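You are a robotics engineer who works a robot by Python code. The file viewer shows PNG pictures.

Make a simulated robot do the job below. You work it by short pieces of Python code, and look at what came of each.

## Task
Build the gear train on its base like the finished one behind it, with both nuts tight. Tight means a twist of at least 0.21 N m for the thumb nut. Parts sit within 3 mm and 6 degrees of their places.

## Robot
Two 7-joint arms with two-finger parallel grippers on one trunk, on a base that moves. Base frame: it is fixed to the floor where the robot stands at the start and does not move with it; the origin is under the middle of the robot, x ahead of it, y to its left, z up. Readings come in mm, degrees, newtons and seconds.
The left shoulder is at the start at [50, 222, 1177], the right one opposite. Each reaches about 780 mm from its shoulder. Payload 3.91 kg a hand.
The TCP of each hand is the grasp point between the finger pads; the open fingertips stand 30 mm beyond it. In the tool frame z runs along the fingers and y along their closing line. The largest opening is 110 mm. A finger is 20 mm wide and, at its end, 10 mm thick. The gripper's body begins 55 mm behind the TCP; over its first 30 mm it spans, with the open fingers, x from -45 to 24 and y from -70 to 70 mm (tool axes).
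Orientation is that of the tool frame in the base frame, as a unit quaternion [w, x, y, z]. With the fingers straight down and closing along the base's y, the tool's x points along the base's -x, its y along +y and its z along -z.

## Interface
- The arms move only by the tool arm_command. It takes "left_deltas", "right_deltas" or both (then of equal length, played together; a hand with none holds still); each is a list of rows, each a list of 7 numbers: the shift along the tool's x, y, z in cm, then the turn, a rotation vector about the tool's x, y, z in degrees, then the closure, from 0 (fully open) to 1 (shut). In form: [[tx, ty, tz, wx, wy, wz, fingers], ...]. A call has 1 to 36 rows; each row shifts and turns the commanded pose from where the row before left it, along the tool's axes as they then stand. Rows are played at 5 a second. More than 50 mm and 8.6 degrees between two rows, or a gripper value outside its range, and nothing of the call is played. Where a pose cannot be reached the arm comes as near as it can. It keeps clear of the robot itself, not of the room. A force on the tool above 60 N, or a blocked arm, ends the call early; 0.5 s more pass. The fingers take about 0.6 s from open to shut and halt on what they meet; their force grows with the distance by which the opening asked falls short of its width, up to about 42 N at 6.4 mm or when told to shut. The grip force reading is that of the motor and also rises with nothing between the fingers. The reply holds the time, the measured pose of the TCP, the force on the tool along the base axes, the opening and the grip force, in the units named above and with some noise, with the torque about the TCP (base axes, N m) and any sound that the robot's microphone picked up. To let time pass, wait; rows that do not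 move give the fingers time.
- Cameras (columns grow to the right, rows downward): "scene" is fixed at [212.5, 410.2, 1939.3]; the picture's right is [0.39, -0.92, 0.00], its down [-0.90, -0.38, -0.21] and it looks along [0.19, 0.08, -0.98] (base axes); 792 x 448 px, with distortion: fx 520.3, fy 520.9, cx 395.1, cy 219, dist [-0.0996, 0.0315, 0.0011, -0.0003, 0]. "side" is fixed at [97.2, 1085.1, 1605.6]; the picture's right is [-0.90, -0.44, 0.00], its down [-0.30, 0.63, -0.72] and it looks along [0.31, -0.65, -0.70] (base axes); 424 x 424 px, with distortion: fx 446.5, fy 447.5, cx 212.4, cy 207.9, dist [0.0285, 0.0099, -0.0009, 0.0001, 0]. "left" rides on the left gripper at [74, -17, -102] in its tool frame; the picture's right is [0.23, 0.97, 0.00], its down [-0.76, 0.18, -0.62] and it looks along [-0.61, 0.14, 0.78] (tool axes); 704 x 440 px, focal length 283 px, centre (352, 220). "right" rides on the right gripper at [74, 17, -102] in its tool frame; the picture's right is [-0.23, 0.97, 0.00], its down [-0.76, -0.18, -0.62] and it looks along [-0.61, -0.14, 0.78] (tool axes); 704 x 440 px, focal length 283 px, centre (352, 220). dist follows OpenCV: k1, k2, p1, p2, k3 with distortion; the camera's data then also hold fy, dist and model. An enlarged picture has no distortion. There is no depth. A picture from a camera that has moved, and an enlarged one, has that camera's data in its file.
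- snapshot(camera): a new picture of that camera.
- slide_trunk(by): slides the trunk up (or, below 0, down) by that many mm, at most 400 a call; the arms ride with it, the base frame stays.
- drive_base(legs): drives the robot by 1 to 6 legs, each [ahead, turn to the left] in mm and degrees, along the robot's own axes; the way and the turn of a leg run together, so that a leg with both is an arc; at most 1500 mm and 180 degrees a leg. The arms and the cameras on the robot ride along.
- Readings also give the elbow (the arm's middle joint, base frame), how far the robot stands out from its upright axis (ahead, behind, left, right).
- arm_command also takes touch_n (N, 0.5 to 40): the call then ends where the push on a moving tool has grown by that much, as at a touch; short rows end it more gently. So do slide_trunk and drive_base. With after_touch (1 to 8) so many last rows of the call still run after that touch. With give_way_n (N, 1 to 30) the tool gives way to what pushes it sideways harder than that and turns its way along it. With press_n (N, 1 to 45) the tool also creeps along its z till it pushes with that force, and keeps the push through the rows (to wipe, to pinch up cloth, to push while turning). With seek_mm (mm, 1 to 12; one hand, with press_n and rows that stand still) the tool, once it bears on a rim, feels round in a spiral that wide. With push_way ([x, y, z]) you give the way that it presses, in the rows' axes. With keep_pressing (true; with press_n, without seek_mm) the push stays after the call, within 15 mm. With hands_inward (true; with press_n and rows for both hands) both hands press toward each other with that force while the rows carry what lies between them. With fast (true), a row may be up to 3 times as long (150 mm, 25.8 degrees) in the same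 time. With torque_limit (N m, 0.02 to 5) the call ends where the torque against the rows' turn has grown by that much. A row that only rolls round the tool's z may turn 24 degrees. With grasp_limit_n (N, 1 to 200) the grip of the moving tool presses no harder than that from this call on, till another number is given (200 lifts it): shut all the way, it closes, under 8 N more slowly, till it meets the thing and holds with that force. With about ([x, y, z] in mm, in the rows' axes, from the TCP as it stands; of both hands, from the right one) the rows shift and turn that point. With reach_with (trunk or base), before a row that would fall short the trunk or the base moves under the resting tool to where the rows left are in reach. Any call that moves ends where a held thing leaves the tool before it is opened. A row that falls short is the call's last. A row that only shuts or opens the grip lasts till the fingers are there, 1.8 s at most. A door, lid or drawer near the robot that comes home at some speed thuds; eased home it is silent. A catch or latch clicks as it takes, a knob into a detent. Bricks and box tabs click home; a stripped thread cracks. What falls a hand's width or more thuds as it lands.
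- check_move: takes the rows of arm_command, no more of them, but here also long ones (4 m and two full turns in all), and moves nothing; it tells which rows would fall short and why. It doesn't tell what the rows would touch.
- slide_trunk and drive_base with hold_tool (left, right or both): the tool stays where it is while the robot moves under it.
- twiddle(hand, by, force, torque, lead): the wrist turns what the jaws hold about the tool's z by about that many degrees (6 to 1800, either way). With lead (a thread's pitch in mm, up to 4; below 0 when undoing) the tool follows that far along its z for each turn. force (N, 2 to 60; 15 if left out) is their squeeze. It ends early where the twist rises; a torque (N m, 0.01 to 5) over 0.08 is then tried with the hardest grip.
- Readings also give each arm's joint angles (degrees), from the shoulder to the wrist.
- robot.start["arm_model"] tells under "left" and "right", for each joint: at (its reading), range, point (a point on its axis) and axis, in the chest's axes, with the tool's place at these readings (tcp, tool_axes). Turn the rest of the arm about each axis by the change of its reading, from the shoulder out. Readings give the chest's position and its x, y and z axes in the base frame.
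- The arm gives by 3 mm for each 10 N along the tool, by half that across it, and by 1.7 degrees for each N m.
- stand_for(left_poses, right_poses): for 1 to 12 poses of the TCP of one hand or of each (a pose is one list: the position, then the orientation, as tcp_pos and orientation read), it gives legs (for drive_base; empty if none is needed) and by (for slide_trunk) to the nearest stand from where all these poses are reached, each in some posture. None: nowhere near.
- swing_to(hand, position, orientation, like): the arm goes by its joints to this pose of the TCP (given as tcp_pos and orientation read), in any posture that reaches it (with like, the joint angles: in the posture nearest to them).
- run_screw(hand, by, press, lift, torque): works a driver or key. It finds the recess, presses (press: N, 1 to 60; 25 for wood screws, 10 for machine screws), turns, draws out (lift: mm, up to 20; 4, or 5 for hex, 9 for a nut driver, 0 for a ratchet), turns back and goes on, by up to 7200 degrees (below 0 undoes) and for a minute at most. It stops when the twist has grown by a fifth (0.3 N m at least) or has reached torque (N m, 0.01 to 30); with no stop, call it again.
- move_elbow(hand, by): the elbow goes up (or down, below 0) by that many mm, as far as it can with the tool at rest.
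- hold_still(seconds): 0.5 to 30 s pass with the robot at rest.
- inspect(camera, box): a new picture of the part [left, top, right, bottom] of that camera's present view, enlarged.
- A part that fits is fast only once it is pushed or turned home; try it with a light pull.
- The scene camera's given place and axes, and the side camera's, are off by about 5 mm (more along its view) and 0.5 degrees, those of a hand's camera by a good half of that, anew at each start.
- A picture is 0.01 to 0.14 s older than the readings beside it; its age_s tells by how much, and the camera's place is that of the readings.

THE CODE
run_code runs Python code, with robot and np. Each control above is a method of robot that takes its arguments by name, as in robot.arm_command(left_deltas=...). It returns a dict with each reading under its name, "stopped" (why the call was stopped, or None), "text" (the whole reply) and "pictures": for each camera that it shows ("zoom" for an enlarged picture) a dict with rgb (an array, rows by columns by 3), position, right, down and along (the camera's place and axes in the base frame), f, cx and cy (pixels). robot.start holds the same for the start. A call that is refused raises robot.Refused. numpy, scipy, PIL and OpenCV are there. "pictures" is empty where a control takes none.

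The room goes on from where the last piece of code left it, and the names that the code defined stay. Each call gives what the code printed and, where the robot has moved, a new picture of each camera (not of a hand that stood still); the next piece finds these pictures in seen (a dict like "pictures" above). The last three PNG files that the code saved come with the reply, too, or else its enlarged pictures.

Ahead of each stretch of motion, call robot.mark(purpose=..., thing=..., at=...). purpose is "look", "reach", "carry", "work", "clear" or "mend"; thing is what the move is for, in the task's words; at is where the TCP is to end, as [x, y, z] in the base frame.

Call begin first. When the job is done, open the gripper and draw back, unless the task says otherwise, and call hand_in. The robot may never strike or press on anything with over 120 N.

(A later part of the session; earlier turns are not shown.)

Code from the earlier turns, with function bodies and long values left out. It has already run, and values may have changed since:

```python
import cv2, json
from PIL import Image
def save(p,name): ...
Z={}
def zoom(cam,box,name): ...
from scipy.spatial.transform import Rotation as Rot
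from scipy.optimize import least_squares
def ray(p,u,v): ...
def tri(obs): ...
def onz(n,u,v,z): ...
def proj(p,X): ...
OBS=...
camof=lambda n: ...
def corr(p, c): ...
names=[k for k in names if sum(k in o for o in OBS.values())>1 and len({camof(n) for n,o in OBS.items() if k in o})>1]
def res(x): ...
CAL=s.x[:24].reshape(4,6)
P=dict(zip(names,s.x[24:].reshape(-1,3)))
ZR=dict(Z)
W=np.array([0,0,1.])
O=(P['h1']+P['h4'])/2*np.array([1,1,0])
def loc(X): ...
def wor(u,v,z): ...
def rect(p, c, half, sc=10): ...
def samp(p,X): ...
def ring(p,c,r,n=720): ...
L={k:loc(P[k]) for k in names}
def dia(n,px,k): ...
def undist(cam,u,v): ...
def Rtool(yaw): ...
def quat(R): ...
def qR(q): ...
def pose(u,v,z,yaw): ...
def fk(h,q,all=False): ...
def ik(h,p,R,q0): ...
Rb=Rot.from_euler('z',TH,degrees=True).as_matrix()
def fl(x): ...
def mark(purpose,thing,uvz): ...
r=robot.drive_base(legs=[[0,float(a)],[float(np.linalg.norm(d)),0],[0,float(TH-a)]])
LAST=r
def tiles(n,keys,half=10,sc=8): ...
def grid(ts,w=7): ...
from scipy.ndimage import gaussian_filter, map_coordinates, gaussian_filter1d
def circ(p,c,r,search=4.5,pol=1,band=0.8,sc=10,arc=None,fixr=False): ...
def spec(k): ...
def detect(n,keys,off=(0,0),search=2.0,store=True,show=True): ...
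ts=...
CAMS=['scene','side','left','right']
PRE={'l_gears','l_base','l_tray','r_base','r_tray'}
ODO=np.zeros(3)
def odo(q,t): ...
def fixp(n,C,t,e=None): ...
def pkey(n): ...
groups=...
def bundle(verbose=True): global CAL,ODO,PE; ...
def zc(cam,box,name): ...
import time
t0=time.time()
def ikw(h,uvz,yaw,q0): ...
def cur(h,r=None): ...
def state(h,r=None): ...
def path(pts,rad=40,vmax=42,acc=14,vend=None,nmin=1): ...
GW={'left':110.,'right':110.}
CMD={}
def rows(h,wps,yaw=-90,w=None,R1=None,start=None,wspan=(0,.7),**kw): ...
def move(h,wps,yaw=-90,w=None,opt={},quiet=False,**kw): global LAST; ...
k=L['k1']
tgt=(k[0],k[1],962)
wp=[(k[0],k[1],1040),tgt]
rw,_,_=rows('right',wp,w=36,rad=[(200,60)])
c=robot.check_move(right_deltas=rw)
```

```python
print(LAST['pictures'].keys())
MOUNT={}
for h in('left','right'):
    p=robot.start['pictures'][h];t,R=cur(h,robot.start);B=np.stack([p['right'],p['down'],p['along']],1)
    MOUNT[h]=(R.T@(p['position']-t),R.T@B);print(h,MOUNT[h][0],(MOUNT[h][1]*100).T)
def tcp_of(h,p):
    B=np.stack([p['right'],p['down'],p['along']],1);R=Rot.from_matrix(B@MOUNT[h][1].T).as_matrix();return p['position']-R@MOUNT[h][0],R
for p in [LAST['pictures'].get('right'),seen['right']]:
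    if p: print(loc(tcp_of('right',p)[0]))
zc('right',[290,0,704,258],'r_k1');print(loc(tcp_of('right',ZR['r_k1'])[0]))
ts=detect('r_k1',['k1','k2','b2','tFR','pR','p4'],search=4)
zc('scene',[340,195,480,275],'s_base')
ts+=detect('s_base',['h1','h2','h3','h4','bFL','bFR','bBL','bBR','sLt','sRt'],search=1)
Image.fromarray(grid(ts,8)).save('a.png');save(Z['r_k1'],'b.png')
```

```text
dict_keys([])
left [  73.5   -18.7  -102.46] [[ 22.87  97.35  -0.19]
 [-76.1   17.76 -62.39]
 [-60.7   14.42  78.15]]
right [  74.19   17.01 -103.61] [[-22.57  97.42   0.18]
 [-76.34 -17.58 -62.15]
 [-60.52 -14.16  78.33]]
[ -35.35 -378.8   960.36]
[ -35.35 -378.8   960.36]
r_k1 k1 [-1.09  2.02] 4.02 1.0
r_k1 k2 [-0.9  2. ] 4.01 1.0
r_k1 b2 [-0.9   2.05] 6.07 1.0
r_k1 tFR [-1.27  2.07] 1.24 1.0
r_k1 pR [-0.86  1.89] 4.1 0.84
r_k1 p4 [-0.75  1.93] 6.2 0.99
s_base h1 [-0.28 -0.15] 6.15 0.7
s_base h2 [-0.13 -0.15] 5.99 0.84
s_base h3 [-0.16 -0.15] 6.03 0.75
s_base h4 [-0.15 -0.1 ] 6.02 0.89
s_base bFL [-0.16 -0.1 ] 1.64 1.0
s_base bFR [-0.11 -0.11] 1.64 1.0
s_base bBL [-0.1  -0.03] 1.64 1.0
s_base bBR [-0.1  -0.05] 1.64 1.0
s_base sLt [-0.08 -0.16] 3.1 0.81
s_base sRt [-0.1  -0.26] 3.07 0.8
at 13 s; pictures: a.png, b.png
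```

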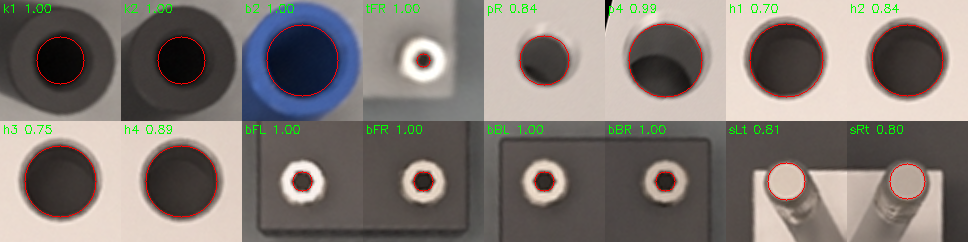

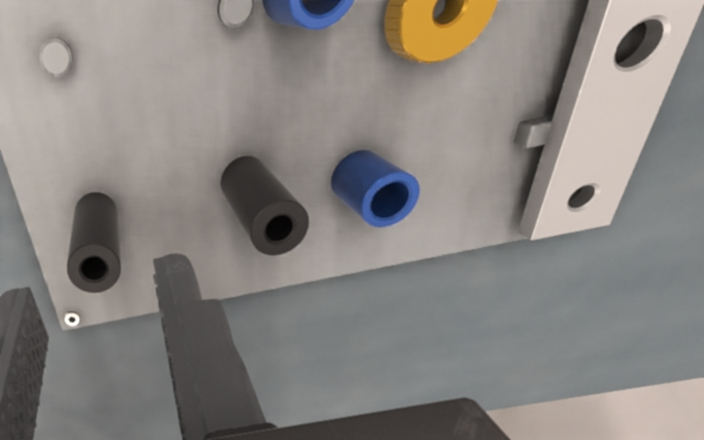

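```python
az=np.radians(13.15);el=np.radians(38.53)
for h,sg in(('left',-1),('right',1)):
    rad_=np.array([np.cos(az),sg*np.sin(az),0]);al=-np.sin(el)*rad_+np.cos(el)*W;dn=-np.cos(el)*rad_-np.sin(el)*W
    MOUNT[h]=(76*rad_-102*W,np.stack([np.cross(dn,al),dn,al],1))
def show_pose(t,R):
    Rl=Rb.T@R;return f"{loc(t)} yaw {np.degrees(np.arctan2(-Rl[0,1],Rl[1,1])):.2f} zlean {np.degrees(Rl[:2,2])}"
for h in MOUNT: print(h,show_pose(*tcp_of(h,robot.start['pictures'][h])),'|',show_pose(*cur(h,robot.start)))
def campose(h): return tcp_of(h,robot.snapshot(camera=h)['pictures'][h])
for h in MOUNT: print(h,show_pose(*campose(h)),'|',show_pose(*cur(h)))
print(show_pose(*tcp_of('left',ZR['l_g2'])),'|',show_pose(*cur('left',r)));print(show_pose(*tcp_of('right',ZR['r_b2'])),'|',show_pose(*cur('right',r)))
bundle()
p=zc('right',[250,110,450,300],'r_f');t,R=tcp_of('right',ZR['r_f'])
im=np.array(p['rgb']).astype(np.uint8);im=cv2.resize(im,None,fx=2,fy=2,interpolation=cv2.INTER_CUBIC)
im=(255*(im/255.)**.7).astype(np.uint8)
def poly(im,p,X,col=(255,0,0),s=2,closed=False):
    cv2.polylines(im,[np.round(((proj(p,np.array(X))+.5)*s-.5)*16).astype(np.int32)],closed,col,1,cv2.LINE_AA,4)
for sg in(1,-1):
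    poly(im,p,[t+R@[x,sg*18.1,z] for x,z in[(10,-20),(10,30),(-10,30),(-10,-20)]])
Image.fromarray(im).save('a.png')
```

```text
left [ -74.54  -63.8  1195.66] yaw -15.41 zlean [ 0.04 -0.  ] | [ -74.79  -62.59 1195.1 ] yaw -15.48 zlean [-0.03 -0.11]
right [-236.15 -362.07 1190.78] yaw -15.37 zlean [0.   0.04] | [-235.72 -361.9  1189.3 ] yaw -15.48 zlean [0.14 0.08]
left [ -19.29  358.9  1196.22] yaw -1.68 zlean [0.16 0.05] | [ -19.15  359.37 1196.8 ] yaw -1.59 zlean [0. 0.]
right [ -35.63 -378.43  961.85] yaw -89.82 zlean [-0.12  0.15] | [ -33.85 -376.71  961.4 ] yaw -89.79 zlean [-0.07  0.09]
[ -19.31  358.9  1196.2 ] yaw -1.67 zlean [0.15 0.05] | [ -19.28  359.3  1196.8 ] yaw -1.59 zlean [0. 0.]
[-103.44   29.54 1189.59] yaw -1.54 zlean [0.09 0.09] | [-103.58   30.16 1189.5 ] yaw -1.70 zlean [0.02 0.11]
rms 0.9847586630746112 max 16.14874971598923
[[-0.08 -3.88 -2.15  0.11 -0.38  0.15]
 [ 3.12 -1.61  3.16 -0.17  0.19 -0.15]
 [-0.53 -0.56  0.21 -0.01  0.08 -0.18]
 [ 2.86 -0.11  0.42  0.01 -0.02  0.39]] [ 0.76 -1.35 -0.09]
left [ -94.  344. 1298.] [ 0.02  0.07  0.13  0.02 -0.03 -0.06]
left [-151.  -61. 1298.] [-0.04 -0.08 -0.13 -0.02  0.04  0.04]
right [-303. -326. 1293.] [ 0.11 -0.12  0.36 -0.   -0.02  0.02]
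right [-177.   49. 1292.] [-0.05  0.07 -0.32  0.01 -0.01  0.03]
right [ -18. -305. 1064.] [ 0.02  0.05 -0.02 -0.01  0.03 -0.01]
b1 [  42.77 -317.89  894.95]; b2 [  67.71 -383.27  894.94]; bBL [ 36.9  125.5  869.86]; bBR [  36.61 -129.03  869.85]; bFL [-37.25 125.62 869.86]; bFR [ -37.58 -128.89  869.85]; gA [ 65.17 329.01 884.74]; gB [ 65.09 243.77 884.74]; gBR [168.52 190.65 867.68]; gC [-19.03 328.94 884.74]; gD [-20.13 243.84 884.73]; gFL [-58.01 382.24 867.67]; gFR [-58.24 190.79 867.69]; h1 [ -0.37  57.79 883.05]; h2 [ -0.4   18.15 883.06]; h3 [ -0.46 -21.54 883.07]; h4 [ -0.48 -61.21 883.07]; k1 [ -35.74 -374.6   916.07]; k2 [  24.4  -374.72  916.07]; n1 [  98.38 -280.96  880.86]; n2 [  84.43 -332.45  880.87]; p1 [ 144.81 -237.02  880.75]; p2 [ 144.79 -276.77  880.75]; p3 [ 144.74 -316.42  880.75]; p4 [ 144.71 -356.18  880.75]; pL [ 144.88 -188.3   880.75]; pR [ 144.67 -404.89  880.74]; r1 [  -2.19 -228.4   875.17]; r2 [  49.31 -256.42  875.18]; sLt [ -0.44 106.6  955.15]; sRt [  -0.64 -109.85  955.15]; shA [145.56 358.91 944.55]; shB [145.32 308.64 944.59]; shC [145.33 258.59 944.6 ]; shD [145.2  208.6  944.62]; tBL [ 168.12 -174.42  867.69]; tBR [ 167.83 -420.94  867.67]; tFL [ -58.66 -173.96  867.71]; tFR [ -58.93 -420.58  867.67]; y1 [  -8.25 -274.4   885.03]; y2 [  77.9  -209.87  885.03]
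at 13 s; pictures: a.png
```

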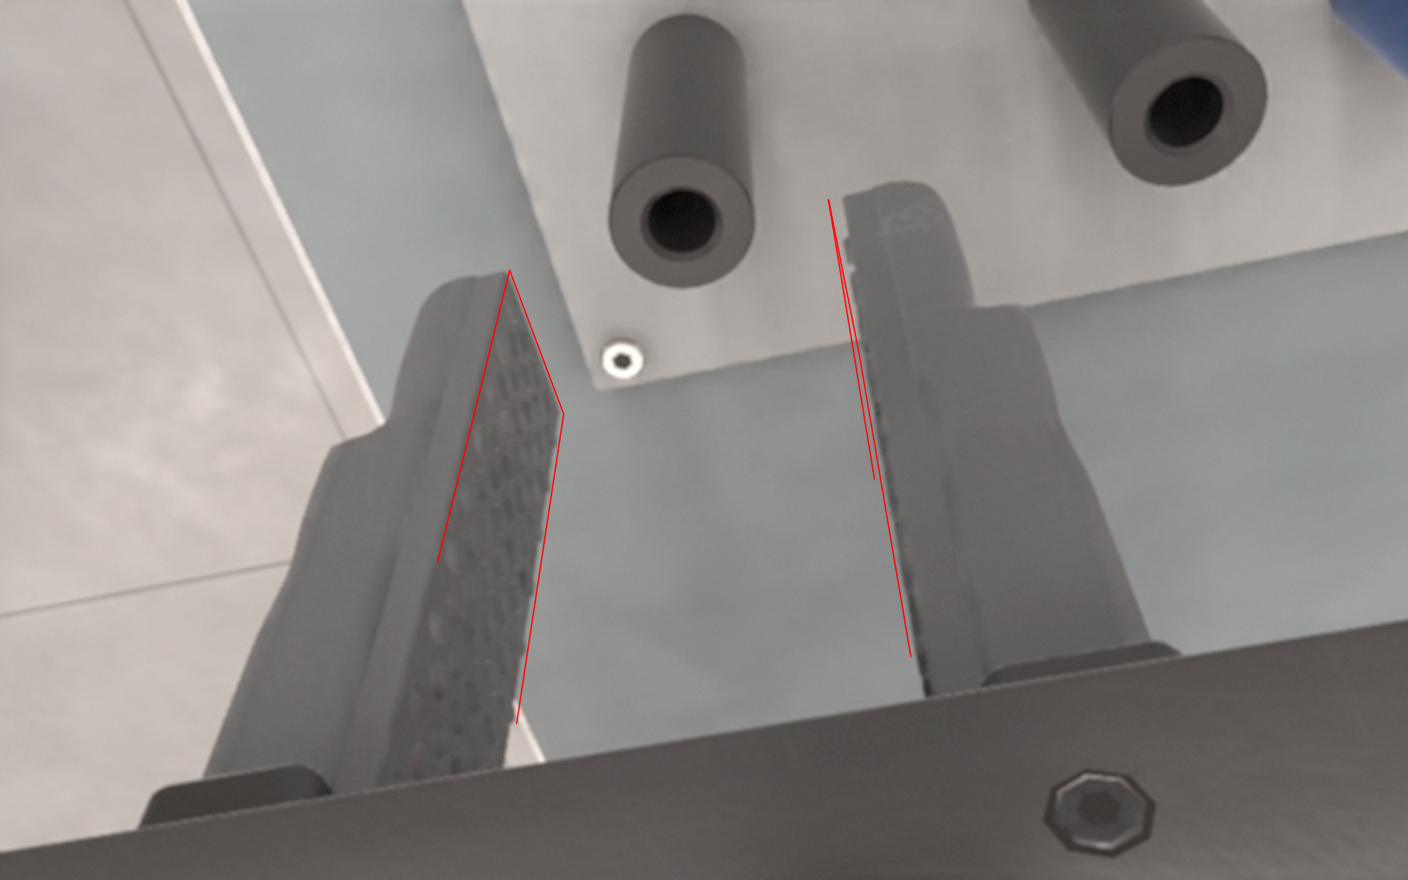

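```python
TOBS=[('r_f',(10,-18.8,30),(505/2,272/2)),('r_f',(-10,-18.8,30),(562/2,414/2)),('r_f',(10,18.8,30),(843/2,198/2))]
SE=np.array([.9,.9,.9,.12,.12,.12])
def bundle(verbose=True):
    global CAL,ODO,PE
    pk=sorted({pkey(n) for n in OBS if ZR[n]['cam'] in('left','right')});N=len(names);ix={k:i for i,k in enumerate(names)}
    ob=[(n,[ix[k] for k in o if k in ix],np.array([o[k] for k in o if k in ix])) for n,o in OBS.items() if o]
    tob=[]
    for n,x,uv in TOBS:
        t,R=tcp_of(ZR[n]['cam'],ZR[n]);tob.append((n,t+R@x,uv))
    def un(x): return x[:24].reshape(4,6),x[24:27],x[27:27+3*N].reshape(-1,3),x[27+3*N:].reshape(-1,6)
    cache={};kk={n:pkey(n) for n in OBS}
    def res(x):
        C,t,X,E=un(x);r=[]
        for n,ii,uv in ob:
            k=kk[n];e=E[pk.index(k)] if k in pk else None
            key=(C[CAMS.index(k[0])].tobytes(),t.tobytes(),None if e is None else e.tobytes())
            if cache.get(n,(None,))[0]!=key: cache[n]=(key,fixp(n,C,t,e))
            q=cache[n][1];dep=(X[ii]-q['position'])@q['along']
            r.append(((proj(q,X[ii])-uv)*(dep/q['f'])[:,None]/0.15).ravel())
        if cache.get('T',(None,))[0]!=C.tobytes():
            cache['T']=(C.tobytes(),np.concatenate([(proj(corr(ZR[n],C[CAMS.index(ZR[n]['cam'])]),Xw)-uv)*145/ZR[n]['f']/np.array([.2,.6]) for n,Xw,uv in tob]))
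        r.append(cache['T'][1])
        r.append((C/(np.array([1,1,.55,.55])[:,None]*np.array([3,3,6,.3,.3,.3]))).ravel());r.append(t/[4,4,.3]);r.append((E/SE).ravel())
        for g in groups:
            z=X[[ix[k] for k in g],2];r.append((z-z.mean())/.05)
        return np.concatenate(r)
    x0=np.r_[CAL.ravel(),ODO,np.array([P[k] for k in names]).ravel(),np.concatenate([PE.get(k,np.zeros(6)) for k in pk])]
    s=least_squares(res,x0,loss='soft_l1',f_scale=2,max_nfev=25)
    CAL,ODO,X,E=un(s.x);PE=dict(zip(pk,E))
    for k in names: P[k]=X[ix[k]];L[k]=loc(P[k])
    for n in ZR: Z[n]=fixp(n,CAL,ODO,PE.get(pkey(n)))
    print('rms',np.sqrt(np.mean(s.fun**2)),'max',abs(s.fun).max());print(CAL,ODO)
    if verbose:
        for k in pk: print(k[0],loc(k[1:]).round(0),PE[k])
        print('; '.join(f'{k} {L[k]}' for k in names))
def truepose(n): return tcp_of(ZR[n]['cam'],corr(ZR[n],PE.get(pkey(n),np.zeros(6))))
bundle();print(show_pose(*truepose('r_k1')))
```

```text
rms 0.9676615660165351 max 16.02159571187275
[[ 0.96 -3.76 -0.87  0.12 -0.41  0.18]
 [ 2.43 -1.27  4.32 -0.18  0.21 -0.13]
 [-0.91 -0.91  1.39  0.    0.05 -0.13]
 [ 2.12 -0.55  1.98 -0.   -0.01  0.38]] [ 0.33 -1.56 -0.09]
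left [ -94.  344. 1298.] [-0.02  0.02  0.17  0.05 -0.03 -0.08]
left [-151.  -61. 1298.] [-0.24 -0.28 -0.07 -0.05  0.07  0.02]
right [-303. -326. 1293.] [ 0.41 -0.39  0.42 -0.01 -0.01  0.06]
right [-177.   49. 1292.] [ 0.05 -0.14 -0.85  0.02 -0.03  0.07]
right [ -18. -305. 1064.] [ 0.47  0.13 -0.14  0.    0.05  0.02]
b1 [  42.53 -318.47  893.73]; b2 [  67.42 -383.84  893.72]; bBL [ 36.97 124.87 868.61]; bBR [  36.53 -129.67  868.61]; bFL [-37.18 125.03 868.61]; bFR [ -37.67 -129.5   868.6 ]; gA [ 65.38 328.4  883.53]; gB [ 65.24 243.15 883.52]; gBR [168.66 189.97 866.45]; gC [-18.83 328.38 883.52]; gD [-19.98 243.27 883.51]; gFL [-57.78 381.73 866.44]; gFR [-58.13 190.22 866.46]; h1 [ -0.34  57.17 881.8 ]; h2 [ -0.39  17.51 881.82]; h3 [ -0.48 -22.18 881.83]; h4 [ -0.53 -61.84 881.82]; k1 [ -36.01 -375.12  914.85]; k2 [  24.12 -375.27  914.85]; n1 [  98.17 -281.58  879.66]; n2 [  84.19 -333.04  879.66]; p1 [ 144.63 -237.68  879.55]; p2 [ 144.59 -277.43  879.55]; p3 [ 144.51 -317.04  879.55]; p4 [ 144.45 -356.78  879.55]; pL [ 144.74 -188.98  879.54]; pR [ 144.39 -405.48  879.54]; r1 [  -2.35 -228.99  873.94]; r2 [  49.13 -257.02  873.95]; sLt [ -0.36 105.97 953.86]; sRt [  -0.73 -110.5   953.86]; shA [145.76 358.26 943.35]; shB [145.51 307.97 943.39]; shC [145.49 257.93 943.39]; shD [145.33 207.91 943.42]; tBL [ 168.01 -175.12  866.46]; tBR [ 167.53 -421.56  866.44]; tFL [ -58.77 -174.55  866.47]; tFR [ -59.2  -421.07  866.44]; y1 [  -8.45 -274.98  883.8 ]; y2 [  77.75 -210.52  883.8 ]
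[ -35.05 -378.58  962.03] yaw -89.80 zlean [-0.07  0.14]
at 13 s; pictures: none, as the robot has not moved
```

```python
OFF={'left':np.zeros(3),'right':truepose('r_k1')[0]-campose('right')[0]}
def here(h):
    t,R=campose(h);return t+OFF[h],R
def state(h,r=None):
    r=r or LAST
    print(f"{h} t={r['time_s']} {show_pose(*here(h))} F {Rb.T@r[h+'_ft_force']} T {Rb.T@r[h+'_torque']} w {r[h+'_gripper_width']} grip {r[h+'_finger_force']} chest {loc(r['chest position'])} q {np.round(r[h+'_joint angles'])} stop {r['stopped']}")
    ex={k:v for k,v in r.items() if k not in robot.start and 'joints allow' not in k}
    if ex: print('   ',ex)
def move(h,wps,yaw=-90,w=None,opt={},quiet=False,pre=[],post=[],**kw):
    # pre, post: openings (mm) of rows that only work the fingers
    global LAST
    if pre: GW[h]=pre[-1]
    kw.setdefault('start',here(h))
    rw,end,w=rows(h,wps,yaw,w,**kw)
    st=lambda ws:[[0,0,0,0,0,0,float(1-x/110)] for x in ws]
    rw=st(pre)+rw+st(post)
    LAST=robot.arm_command(**{h+'_deltas':rw},**opt);GW[h]=post[-1] if post else w;CMD[h]=end
    if not quiet: print(len(rw),'rows to',np.array(wps[-1],float),end=' -> ');state(h)
    return LAST
k=L['k1']
move('right',[(k[0],k[1],917)],post=[0],opt=dict(grasp_limit_n=30),acc=10)
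p=zc('right',[270,110,430,280],'r_h');t,R=tcp_of('right',ZR['r_h'])
c,rr,q=circ('r_h',L['k1'],4.05,3);print(c,rr,q,'in tool',R.T@(wor(*c)-t));save(p,'a.png')
```

```text
6 rows to [ -36.01 -375.12  917.  ] -> right t=15.4 [ -36.22 -374.64  919.05] yaw -90.18 zlean [ 0.08 -0.37] F [ 0.01  0.41 -0.2 ] T [0.01 0.02 0.01] w 16.9 grip 25.5 chest [-379.36  -16.22 1176.6 ] q [ 84.  79. -98. 118. -98.  79. -52.] stop None
[ -37.16 -376.09  914.85] 4.269466175681552 0.7802197802197802 in tool [-1.57 -0.37  4.02]
at 15 s; pictures: scene, right, side, a.png
```

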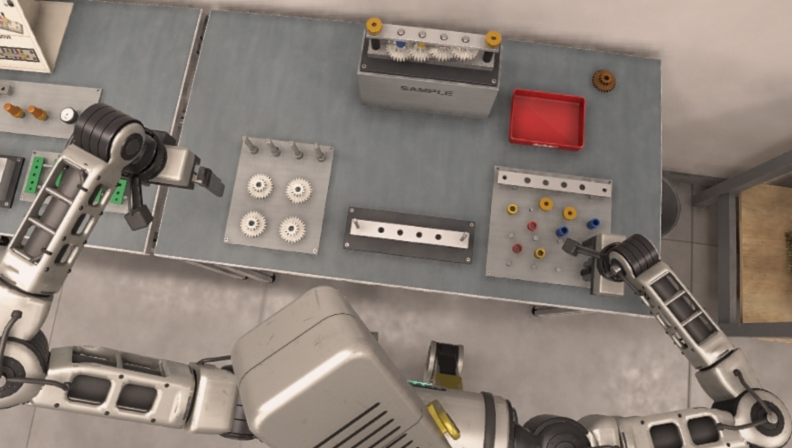

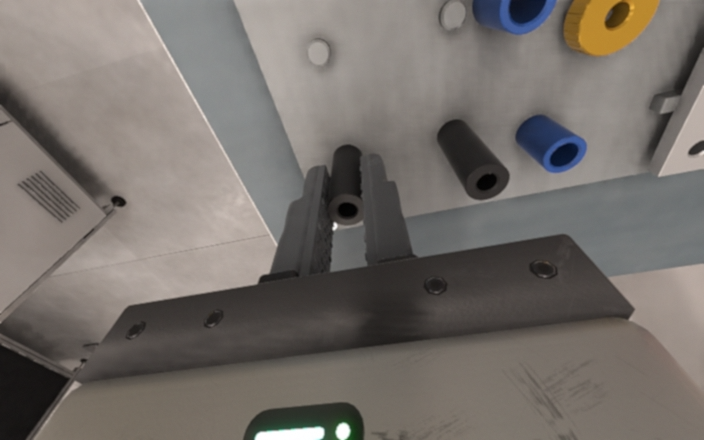

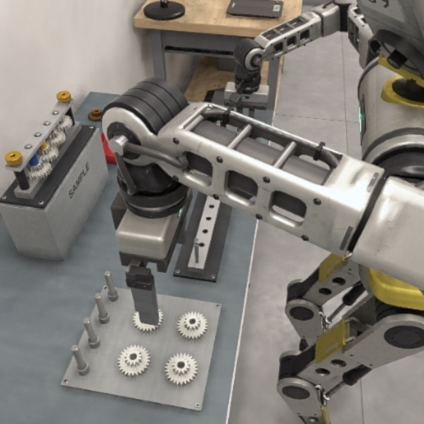

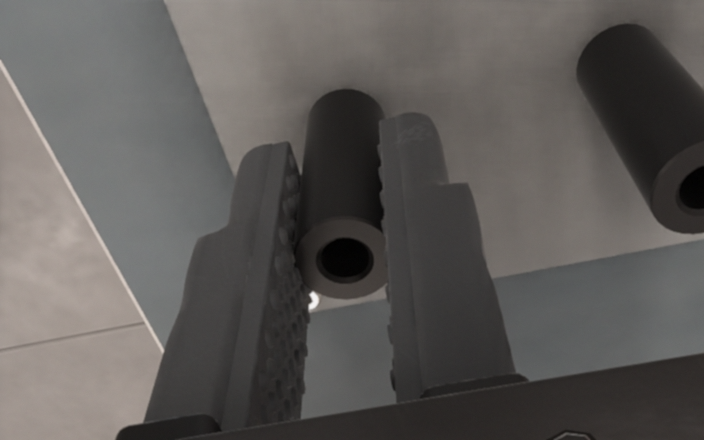

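```python
NP=[0];VIS={}
def zat(h,pts,m=14,name=None):
    # enlarged picture round local points
    p=robot.snapshot(camera=h)['pictures'][h];p=corr(p,CAL[CAMS.index(h)])
    X=np.array([wor(*x)+[a,b,0] for x in pts for a in(-m,m) for b in(-m,m)]);uv=proj(p,X)
    if h in('scene','side'):
        xy=(uv-[p['cx'],p['cy']])/p['f'];r2=(xy**2).sum(1,keepdims=True);uv=xy*(1+p['dist'][0]*r2+p['dist'][1]*r2**2)*p['f']+[p['cx'],p['cy']]
    NP[0]+=1;name=name or f'{h}{NP[0]}'
    zc(h,[*uv.min(0),*uv.max(0)],name);return name
def look(h,keys,search=3.5,fn='t.png',keep=True,m=12):
    n=zat(h,[L[k] for k in keys],m);ts=detect(n,keys,search=search,show=False)
    X=np.array([P[k] for k in keys]);uv=np.array([OBS[n][k] for k in keys])
    def f(e):
        q=fixp(n,CAL,ODO,e);dep=(X-q['position'])@q['along'];return np.r_[((proj(q,X)-uv)*(dep/q['f'])[:,None]/.15).ravel(),e/SE]
    s=least_squares(f,np.zeros(6));PE[pkey(n)]=s.x;Z[n]=fixp(n,CAL,ODO,s.x)
    if not keep: del OBS[n]
    t,R=truepose(n);OFF[h]=t-tcp_of(h,ZR[n])[0];VIS[h]=(t,R)
    print('look',n,show_pose(t,R),'off',Rb.T@OFF[h],'res',s.fun[:-6]*.15)
    if fn: Image.fromarray(grid(ts,len(ts))).save(fn)
    return n
def zc(cam,box,name):
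    w,h={'scene':(792,448),'side':(424,424)}.get(cam,(704,440))
    box=[int(np.clip(round(b),0,m)) for b,m in zip(box,(w,h,w,h))]
    p=robot.inspect(camera=cam,box=box)['pictures']['zoom'];p['cam']=cam;ZR[name]=p;Z[name]=fixp(name,CAL,ODO,PE.get(pkey(name)));return Z[name]
def canvas(n,g=.7):
    im=cv2.resize(np.array(Z[n]['rgb']).astype(np.uint8),None,fx=2,fy=2,interpolation=cv2.INTER_CUBIC);return (255*(im/255.)**g).astype(np.uint8)
def dcirc(im,n,Xw,r,R=np.eye(3),col=(255,0,0)):
    a=np.linspace(0,2*np.pi,49);X=Xw+r*(np.cos(a)[:,None]*R[:,0]+np.sin(a)[:,None]*R[:,1])
    for i in range(0,48,2): poly(im,Z[n],X[i:i+2],col)
n=look('right',['k2','b2','b1','n2'])
t,R=VIS['right'];n=zat('right',[L['k1'],L['k1']-[0,0,50]],16)
c,rr,q=circ(n,L['k1'],4.05,3);print(c,rr,q,'in tool',R.T@(wor(*c)-t))
im=canvas(n,.6);dcirc(im,n,wor(*c),rr);dcirc(im,n,wor(*c)+[0,0,.5],8.9);dcirc(im,n,wor(*c)+[0,0,-50],8.9);Image.fromarray(im).save('a.png')
```

```text
look right1 [ -36.59 -373.46  918.59] yaw -90.45 zlean [-0.11 -0.42] off [ 0.21  1.04 -0.28] res [ 0.12  0.09 -0.05  0.08  0.28 -0.5  -0.33  0.31]
[ -36.98 -374.89  914.85] 4.279402159331926 0.8681318681318682 in tool [-1.41 -0.38  3.75]
at 15 s; pictures: t.png, a.png
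```

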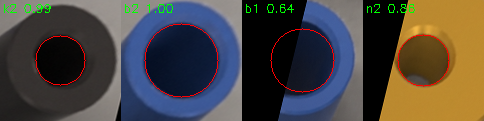

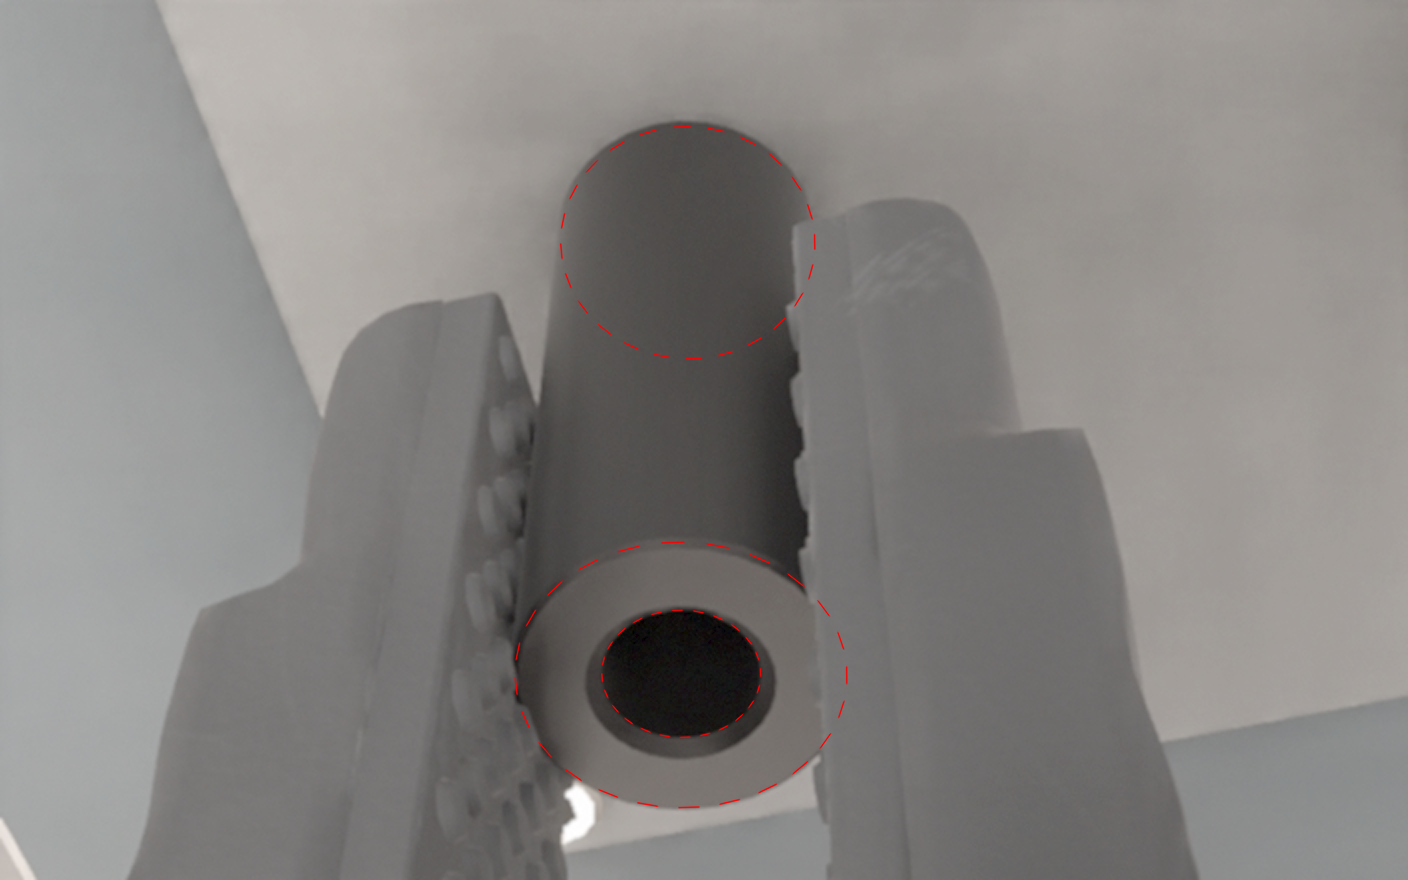

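```python
del OBS['right1']
def visible(h,keys,m=9):
    p=corr(robot.snapshot(camera=h)['pictures'][h],CAL[CAMS.index(h)]);out=[]
    for k in keys:
        mm=spec(k)[0]+3;uv=proj(p,np.array([P[k]+[a,b,0] for a,b in((mm,0),(-mm,0),(0,mm),(0,-mm))]))
        if (P[k]-p['position'])@p['along']>30 and uv.min()>0 and uv[:,0].max()<704 and uv[:,1].max()<270: out.append(k)
    return out
n=look('right',visible('right',['k2','b2','b1','n2']))
t,R=VIS['right'];n=zat('right',[L['k1'],L['k1']-[0,0,50]],16);c,rr,q=circ(n,L['k1'],4.05,3)
HELD={'right':dict(top=R.T@(wor(*c)-t),bot=R.T@(wor(*c)-[0,0,50]-t),R=R)};print(HELD)
def tcp_for(h,uvz,R=None):
    R=HELD[h]['R'] if R is None else R
    return loc(wor(*uvz)-R@HELD[h]['bot'])
a=loc(t);b=tcp_for('right',L['sLt']+[0,0,8])
mark('carry','black post',tcp_for('right',[*L['sLt'][:2],882.5]))
move('right',[(a[0],a[1],1045),(b[0],b[1],1045),b],R1=R,rad=[(100,120),(60,25)])
```

```text
look right3 [ -36.4  -374.22  917.86] yaw -90.20 zlean [ 0.05 -0.35] off [ 0.4   0.27 -1.  ] res [ 0.09 -0.05 -0.08  0.03]
{'right': {'top': array([-0.89, -0.25,  3.02]), 'bot': array([-0.58, -0.29, 53.02]), 'R': array([[-0.26,  0.96,  0.  ],
       [ 0.96,  0.26, -0.01],
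       [-0.01,  0.  , -1.  ]])}}
18 rows to [  -0.11  106.88 1014.87] -> right t=19.4 [  -0.11  107.19 1015.84] yaw -90.06 zlean [-0.01 -0.33] F [0.19 0.67 0.4 ] T [0. 0. 0.] w 16.9 grip 25.5 chest [-381.19  -16.44 1174.6 ] q [ 98. -10. -93.  76. -82.  88.  -5.] stop None
at 19 s; pictures: scene, right, side, t.png
```

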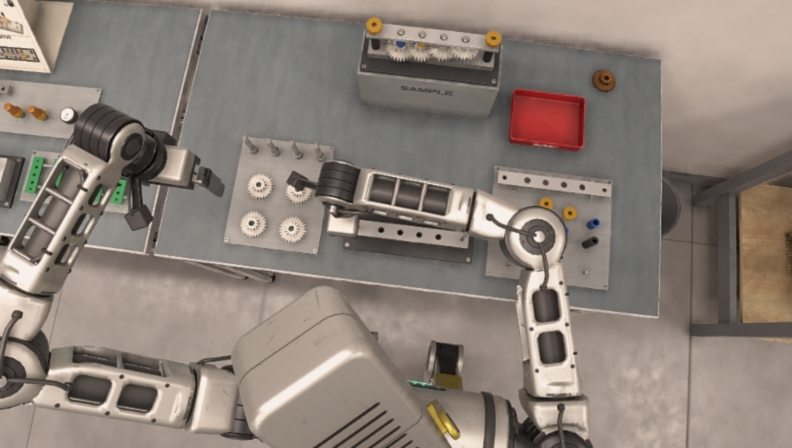

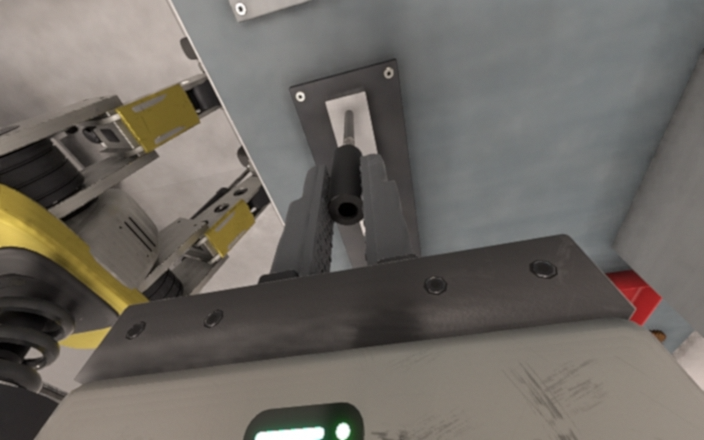

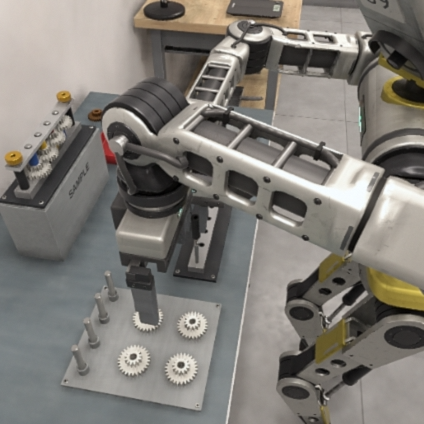

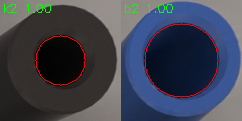

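```python
n=look('right',visible('right',['bFL','bBL','gFR']))
t,R=VIS['right'];H=HELD['right'];bot=t+R@H['bot'];top=t+R@H['top'];print('bot',loc(bot),'top',loc(top),'stud',L['sLt'])
for cam,fn in(('right','a.png'),('side','b.png'),('scene','c.png')):
    n=zat(cam,[loc(top),L['sLt']-[0,0,72]],16);im=canvas(n,.6)
    dcirc(im,n,top,4.25);dcirc(im,n,top+[0,0,.5],8.9);dcirc(im,n,bot,8.9);dcirc(im,n,P['sLt']-[0,0,1],3.9,col=(0,255,0));dcirc(im,n,wor(*L['sLt'][:2],882.4),3.9,col=(0,255,0));Image.fromarray(im).save(fn)
```

```text
look right5 [  -0.21  107.72 1016.52] yaw -90.11 zlean [ 0.03 -0.28] off [ 0.3   0.81 -0.32] res [-0.01 -0.06  0.01  0.04]
bot [ -0.48 106.89 963.5 ] top [  -0.47  106.82 1013.5 ] stud [ -0.36 105.97 953.86]
at 19 s; pictures: a.png, b.png, c.png
```

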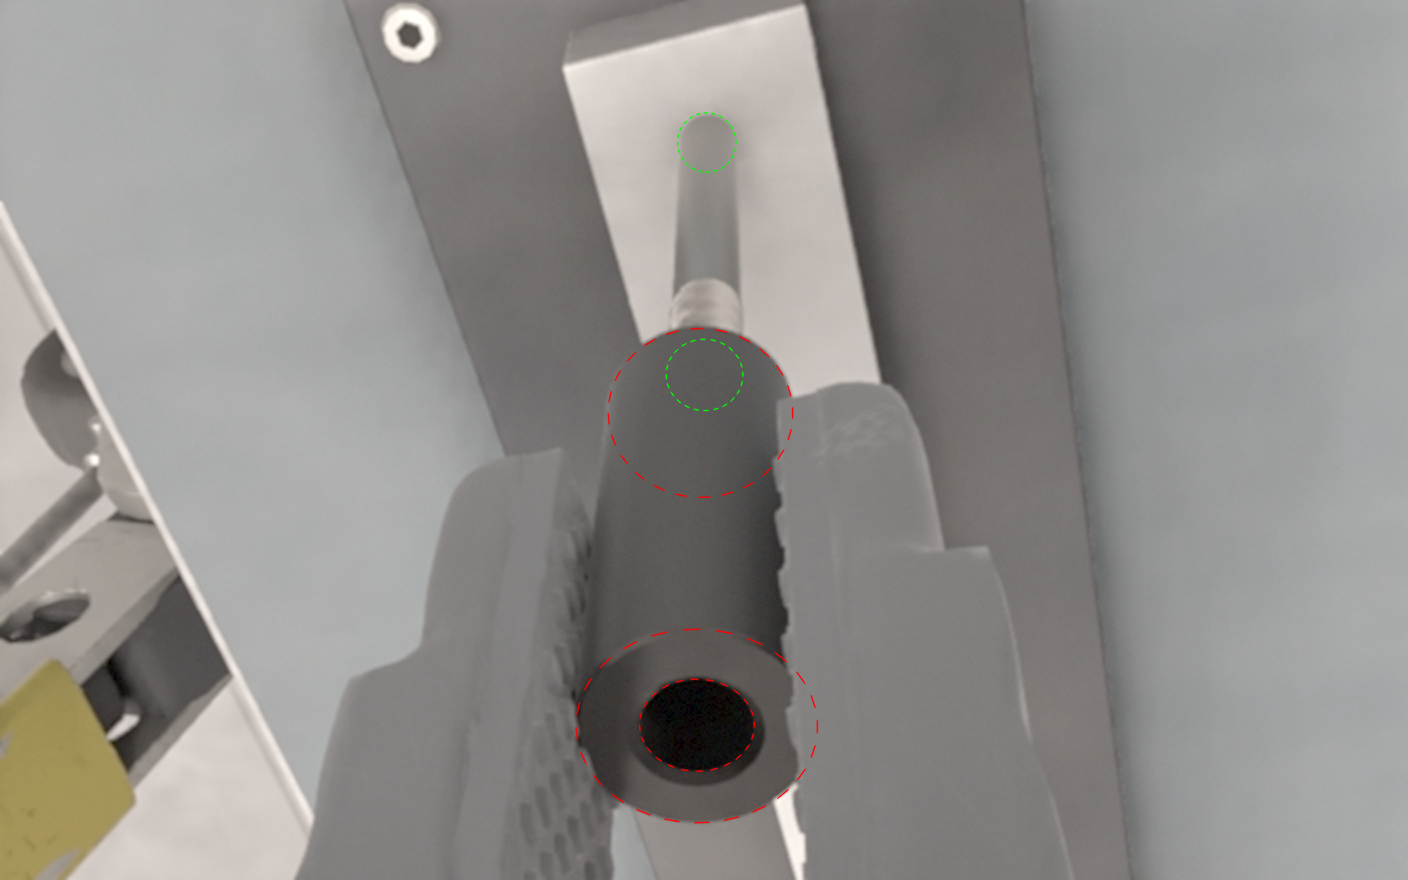

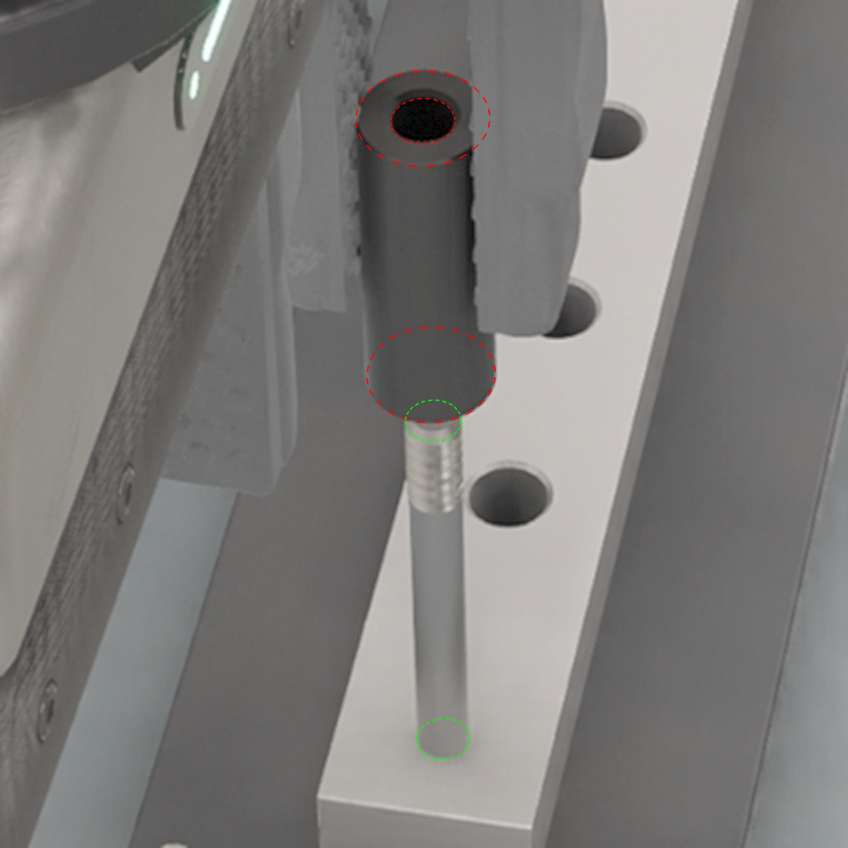

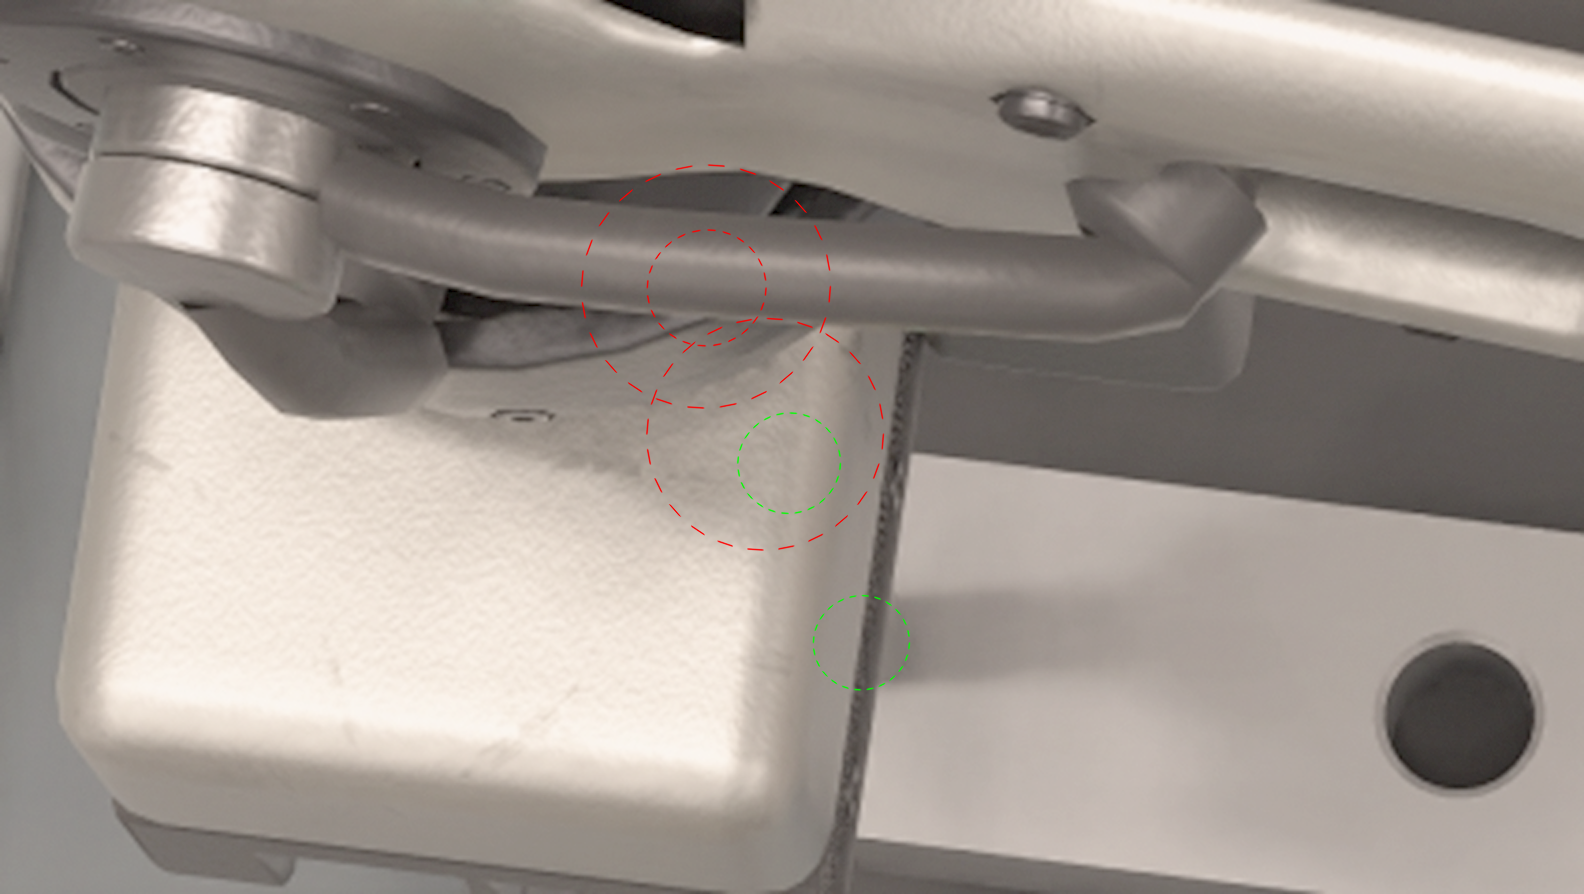

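```python
def insert(h,uv,ztop,zend,touch=6,R=None,vmax=5,opt={},**kw):
    t,Rv=VIS[h];R=HELD[h]['R'] if R is None else R
    a=tcp_for(h,[*uv,ztop+2],R);b=tcp_for(h,[*uv,zend],R)
    r=move(h,[a,b],R1=R,start=VIS[h],rad=2,vmax=vmax,acc=4,opt=dict(touch_n=touch,**opt),**kw)
    t,R=here(h);print('bottom now',loc(t+R@HELD[h]['bot']));return r
r=insert('right',L['sLt'][:2],954,879.5)
```

```text
19 rows to [ -0.11 106.88 932.51] -> right t=23.4 [  0.47 106.56 935.34] yaw -90.20 zlean [ 0.01 -0.36] F [ 0.27 -0.9   4.3 ] T [-0.05 -0.01 -0.01] w 16.9 grip 25.4 chest [-381.58  -16.74 1174.7 ] q [  90.  -11. -100.   76.  -88.   81.   -5.] stop None
bottom now [  0.19 105.65 882.33]
at 23 s; pictures: scene, right, side
```

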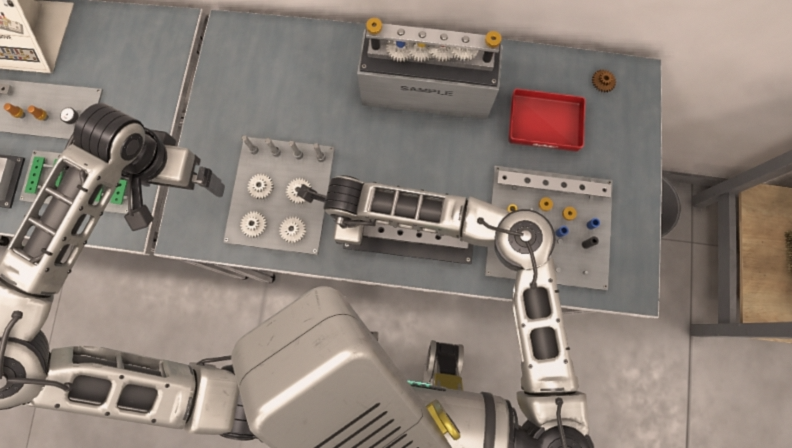

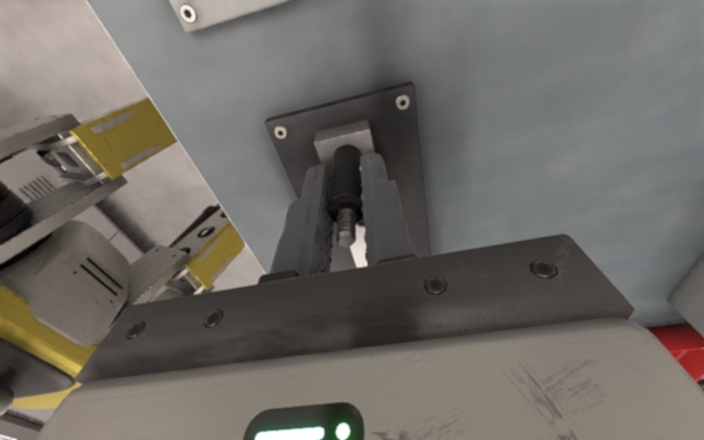

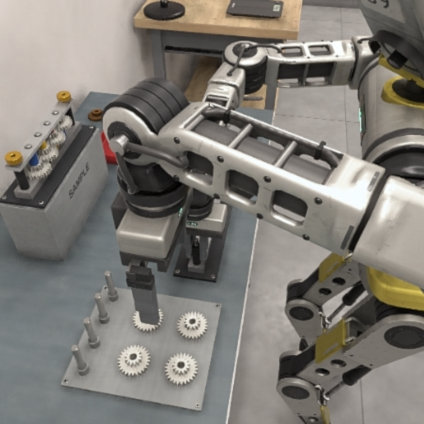

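```python
def fingers(h,w,**opt):
    global LAST
    LAST=robot.arm_command(**{h+'_deltas':[[0,0,0,0,0,0,float(1-w/110)]]},**opt);GW[h]=w;state(h)
n=look('right',visible('right',['bFL','bBL','gFR']),fn=None)
a=loc(here('right')[0]);mark('clear','black post',a);fingers('right',34)
a=loc(here('right')[0]);k=L['k2'];mark('reach','black post',(k[0],k[1],917))
move('right',[(a[0],a[1],1020),(k[0],k[1],1020),(k[0],k[1],956)],rad=[(70,80),(90,50)])
n=look('right',visible('right',['k2','b2','b1','tFR','pR']))
```

```text
look right9 [  0.25 106.37 935.53] yaw -90.22 zlean [ 0.02 -0.33] off [ 0.07  0.61 -0.13] res [-0.01 -0.02  0.01  0.01]
right t=24.4 [  0.4  106.36 935.48] yaw -90.19 zlean [-0.04 -0.38] F [-0.35  0.62  0.9 ] T [-0.01  0.02  0.02] w 33.8 grip 0.1 chest [-381.12  -16.56 1174.6 ] q [  90.  -11. -100.   76.  -88.   81.   -5.] stop None
    {'left_mean force': [0.03, -0.06, -0.22], 'right_mean force': [0.15, 0.33, 0.12]}
18 rows to [  24.12 -375.27  956.  ] -> right t=28.4 [  23.2  -375.99  953.79] yaw -90.01 zlean [0.09 0.12] F [-0.33  0.3   0.5 ] T [ 0.    0.01 -0.03] w 33.8 grip 0.1 chest [-381.09  -16.46 1175.  ] q [ 92.  71. -99. 106. -91.  83. -56.] stop None
look right10 [  24.1  -377.07  952.95] yaw -90.05 zlean [0.22 0.16] off [ 0.98 -0.46 -0.97] res [ 0.07 -0.    0.04  0.04 -0.09  0.01  0.02 -0.1  -0.    0.04]
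at 28 s; pictures: scene, right, side, t.png
```

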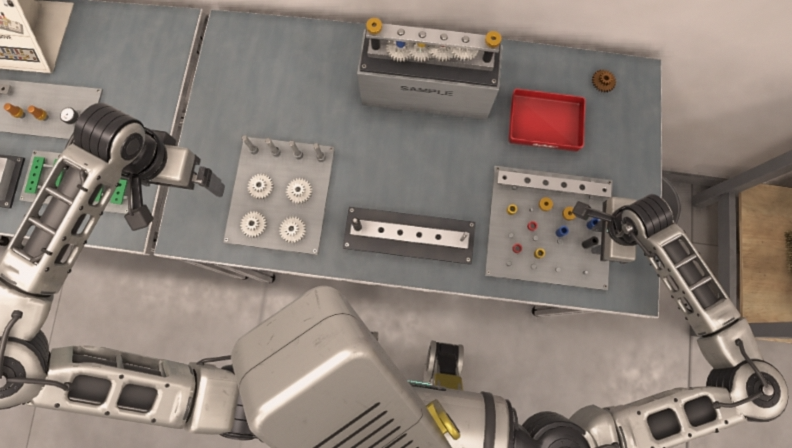

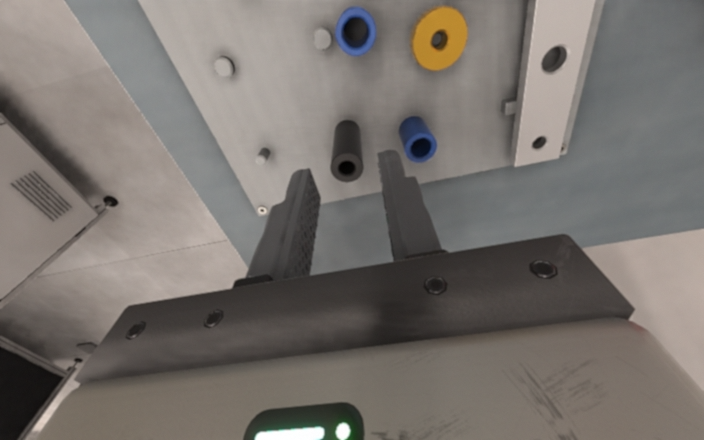

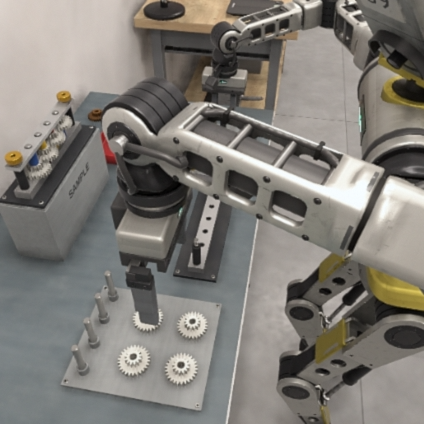

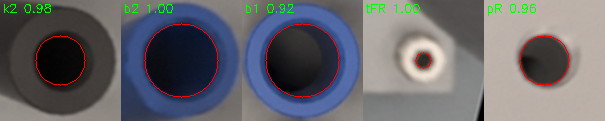

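```python
def held(h,k,length,r,keys,fn='h.png',ro=None):
    look(h,visible(h,keys));t,R=VIS[h];n=zat(h,[L[k],L[k]-[0,0,length]],16);c,rr,q=circ(n,L[k],r,2.5,pol=spec(k)[1])
    HELD[h]=dict(top=R.T@(wor(*c)-t),bot=R.T@(wor(*c)-[0,0,length]-t),R=R,r=rr,ro=ro,len=length);print('held',k,c-L[k],round(rr,2),round(q,2),'top',HELD[h]['top'],'bot',HELD[h]['bot'])
    return q
def check(h,tgt,rt,keys,zlow=882.4,cams=('side',),fn='a.png'):
    look(h,visible(h,keys));t,R=VIS[h];H=HELD[h];bot=t+R@H['bot'];top=t+R@H['top'];print('bot',loc(bot),'top',loc(top),'target',np.array(tgt));ims=[]
    for cam in (h,)+tuple(cams):
        n=zat(cam,[loc(top),[tgt[0],tgt[1],zlow]],H['ro']+5);im=canvas(n,.7)
        dcirc(im,n,top,H['r']);dcirc(im,n,bot,H['ro']);dcirc(im,n,wor(*tgt)-[0,0,1],rt,col=(0,255,0));dcirc(im,n,wor(tgt[0],tgt[1],zlow),rt,col=(0,255,0))
        x=im.shape[1]//2;ims.append(im[:848,x-330:x+330])
    Image.fromarray(np.hstack(ims)).save(fn)
k=L['k2']
move('right',[(k[0],k[1],917)],post=[0],acc=10,start=VIS['right'])
q=held('right','k2',50,4.2,['b2','b1','n2','tFR','pR'],ro=8.9)
assert q>.6 and 15<LAST['right_gripper_width']<19
a=loc(VIS['right'][0]);b=tcp_for('right',L['sRt']+[0,0,8])
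mark('carry','black post',tcp_for('right',[*L['sRt'][:2],882.5]))
move('right',[(a[0],a[1],1040),(b[0],b[1],1040),b],R1=HELD['right']['R'],start=VIS['right'],rad=[(90,110),(60,25)])
check('right',L['sRt'],3.9,['h4','h3','bFR','bBR'])
```

```text
6 rows to [  24.12 -375.27  917.  ] -> right t=31.0 [  24.04 -374.39  916.18] yaw -90.12 zlean [0.13 0.09] F [ 0.43 -1.05 -0.6 ] T [ 0.01 -0.01 -0.02] w 16.7 grip 25.5 chest [-381.12  -16.56 1175.  ] q [  88.   70. -100.  105.  -94.   78.  -56.] stop None
look right11 [  23.92 -374.84  916.26] yaw -90.11 zlean [0.21 0.12] off [ 0.86 -0.91 -0.88] res [ 0.03  0.01 -0.08  0.    0.07  0.08  0.02 -0.05 -0.02 -0.03]
held k2 [-0.35 -0.05  0.  ] 4.23 0.88 top [-0.49 -0.16  1.41] bot [-0.6  -0.34 51.41]
13 rows to [  -0.57 -110.02 1013.27] -> right t=34.1 [  -1.02 -108.96 1012.61] yaw -90.04 zlean [0.08 0.14] F [-0.21 -0.77 -0.4 ] T [-0.02 -0.    0.01] w 16.7 grip 25.2 chest [-379.27  -16.24 1177.3 ] q [ 98.  32. -94. 112. -84.  88. -11.] stop None
look right13 [  -0.86 -108.54 1013.43] yaw -90.04 zlean [0.16 0.12] off [ 1.01 -0.48 -0.06] res [-0.01  0.02  0.   -0.06  0.04  0.04]
bot [  -1.05 -109.03  962.01] top [  -1.02 -109.03 1012.01] target [  -0.73 -110.5   953.86]
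at 34 s; pictures: scene, right, side, t.png, a.png
```

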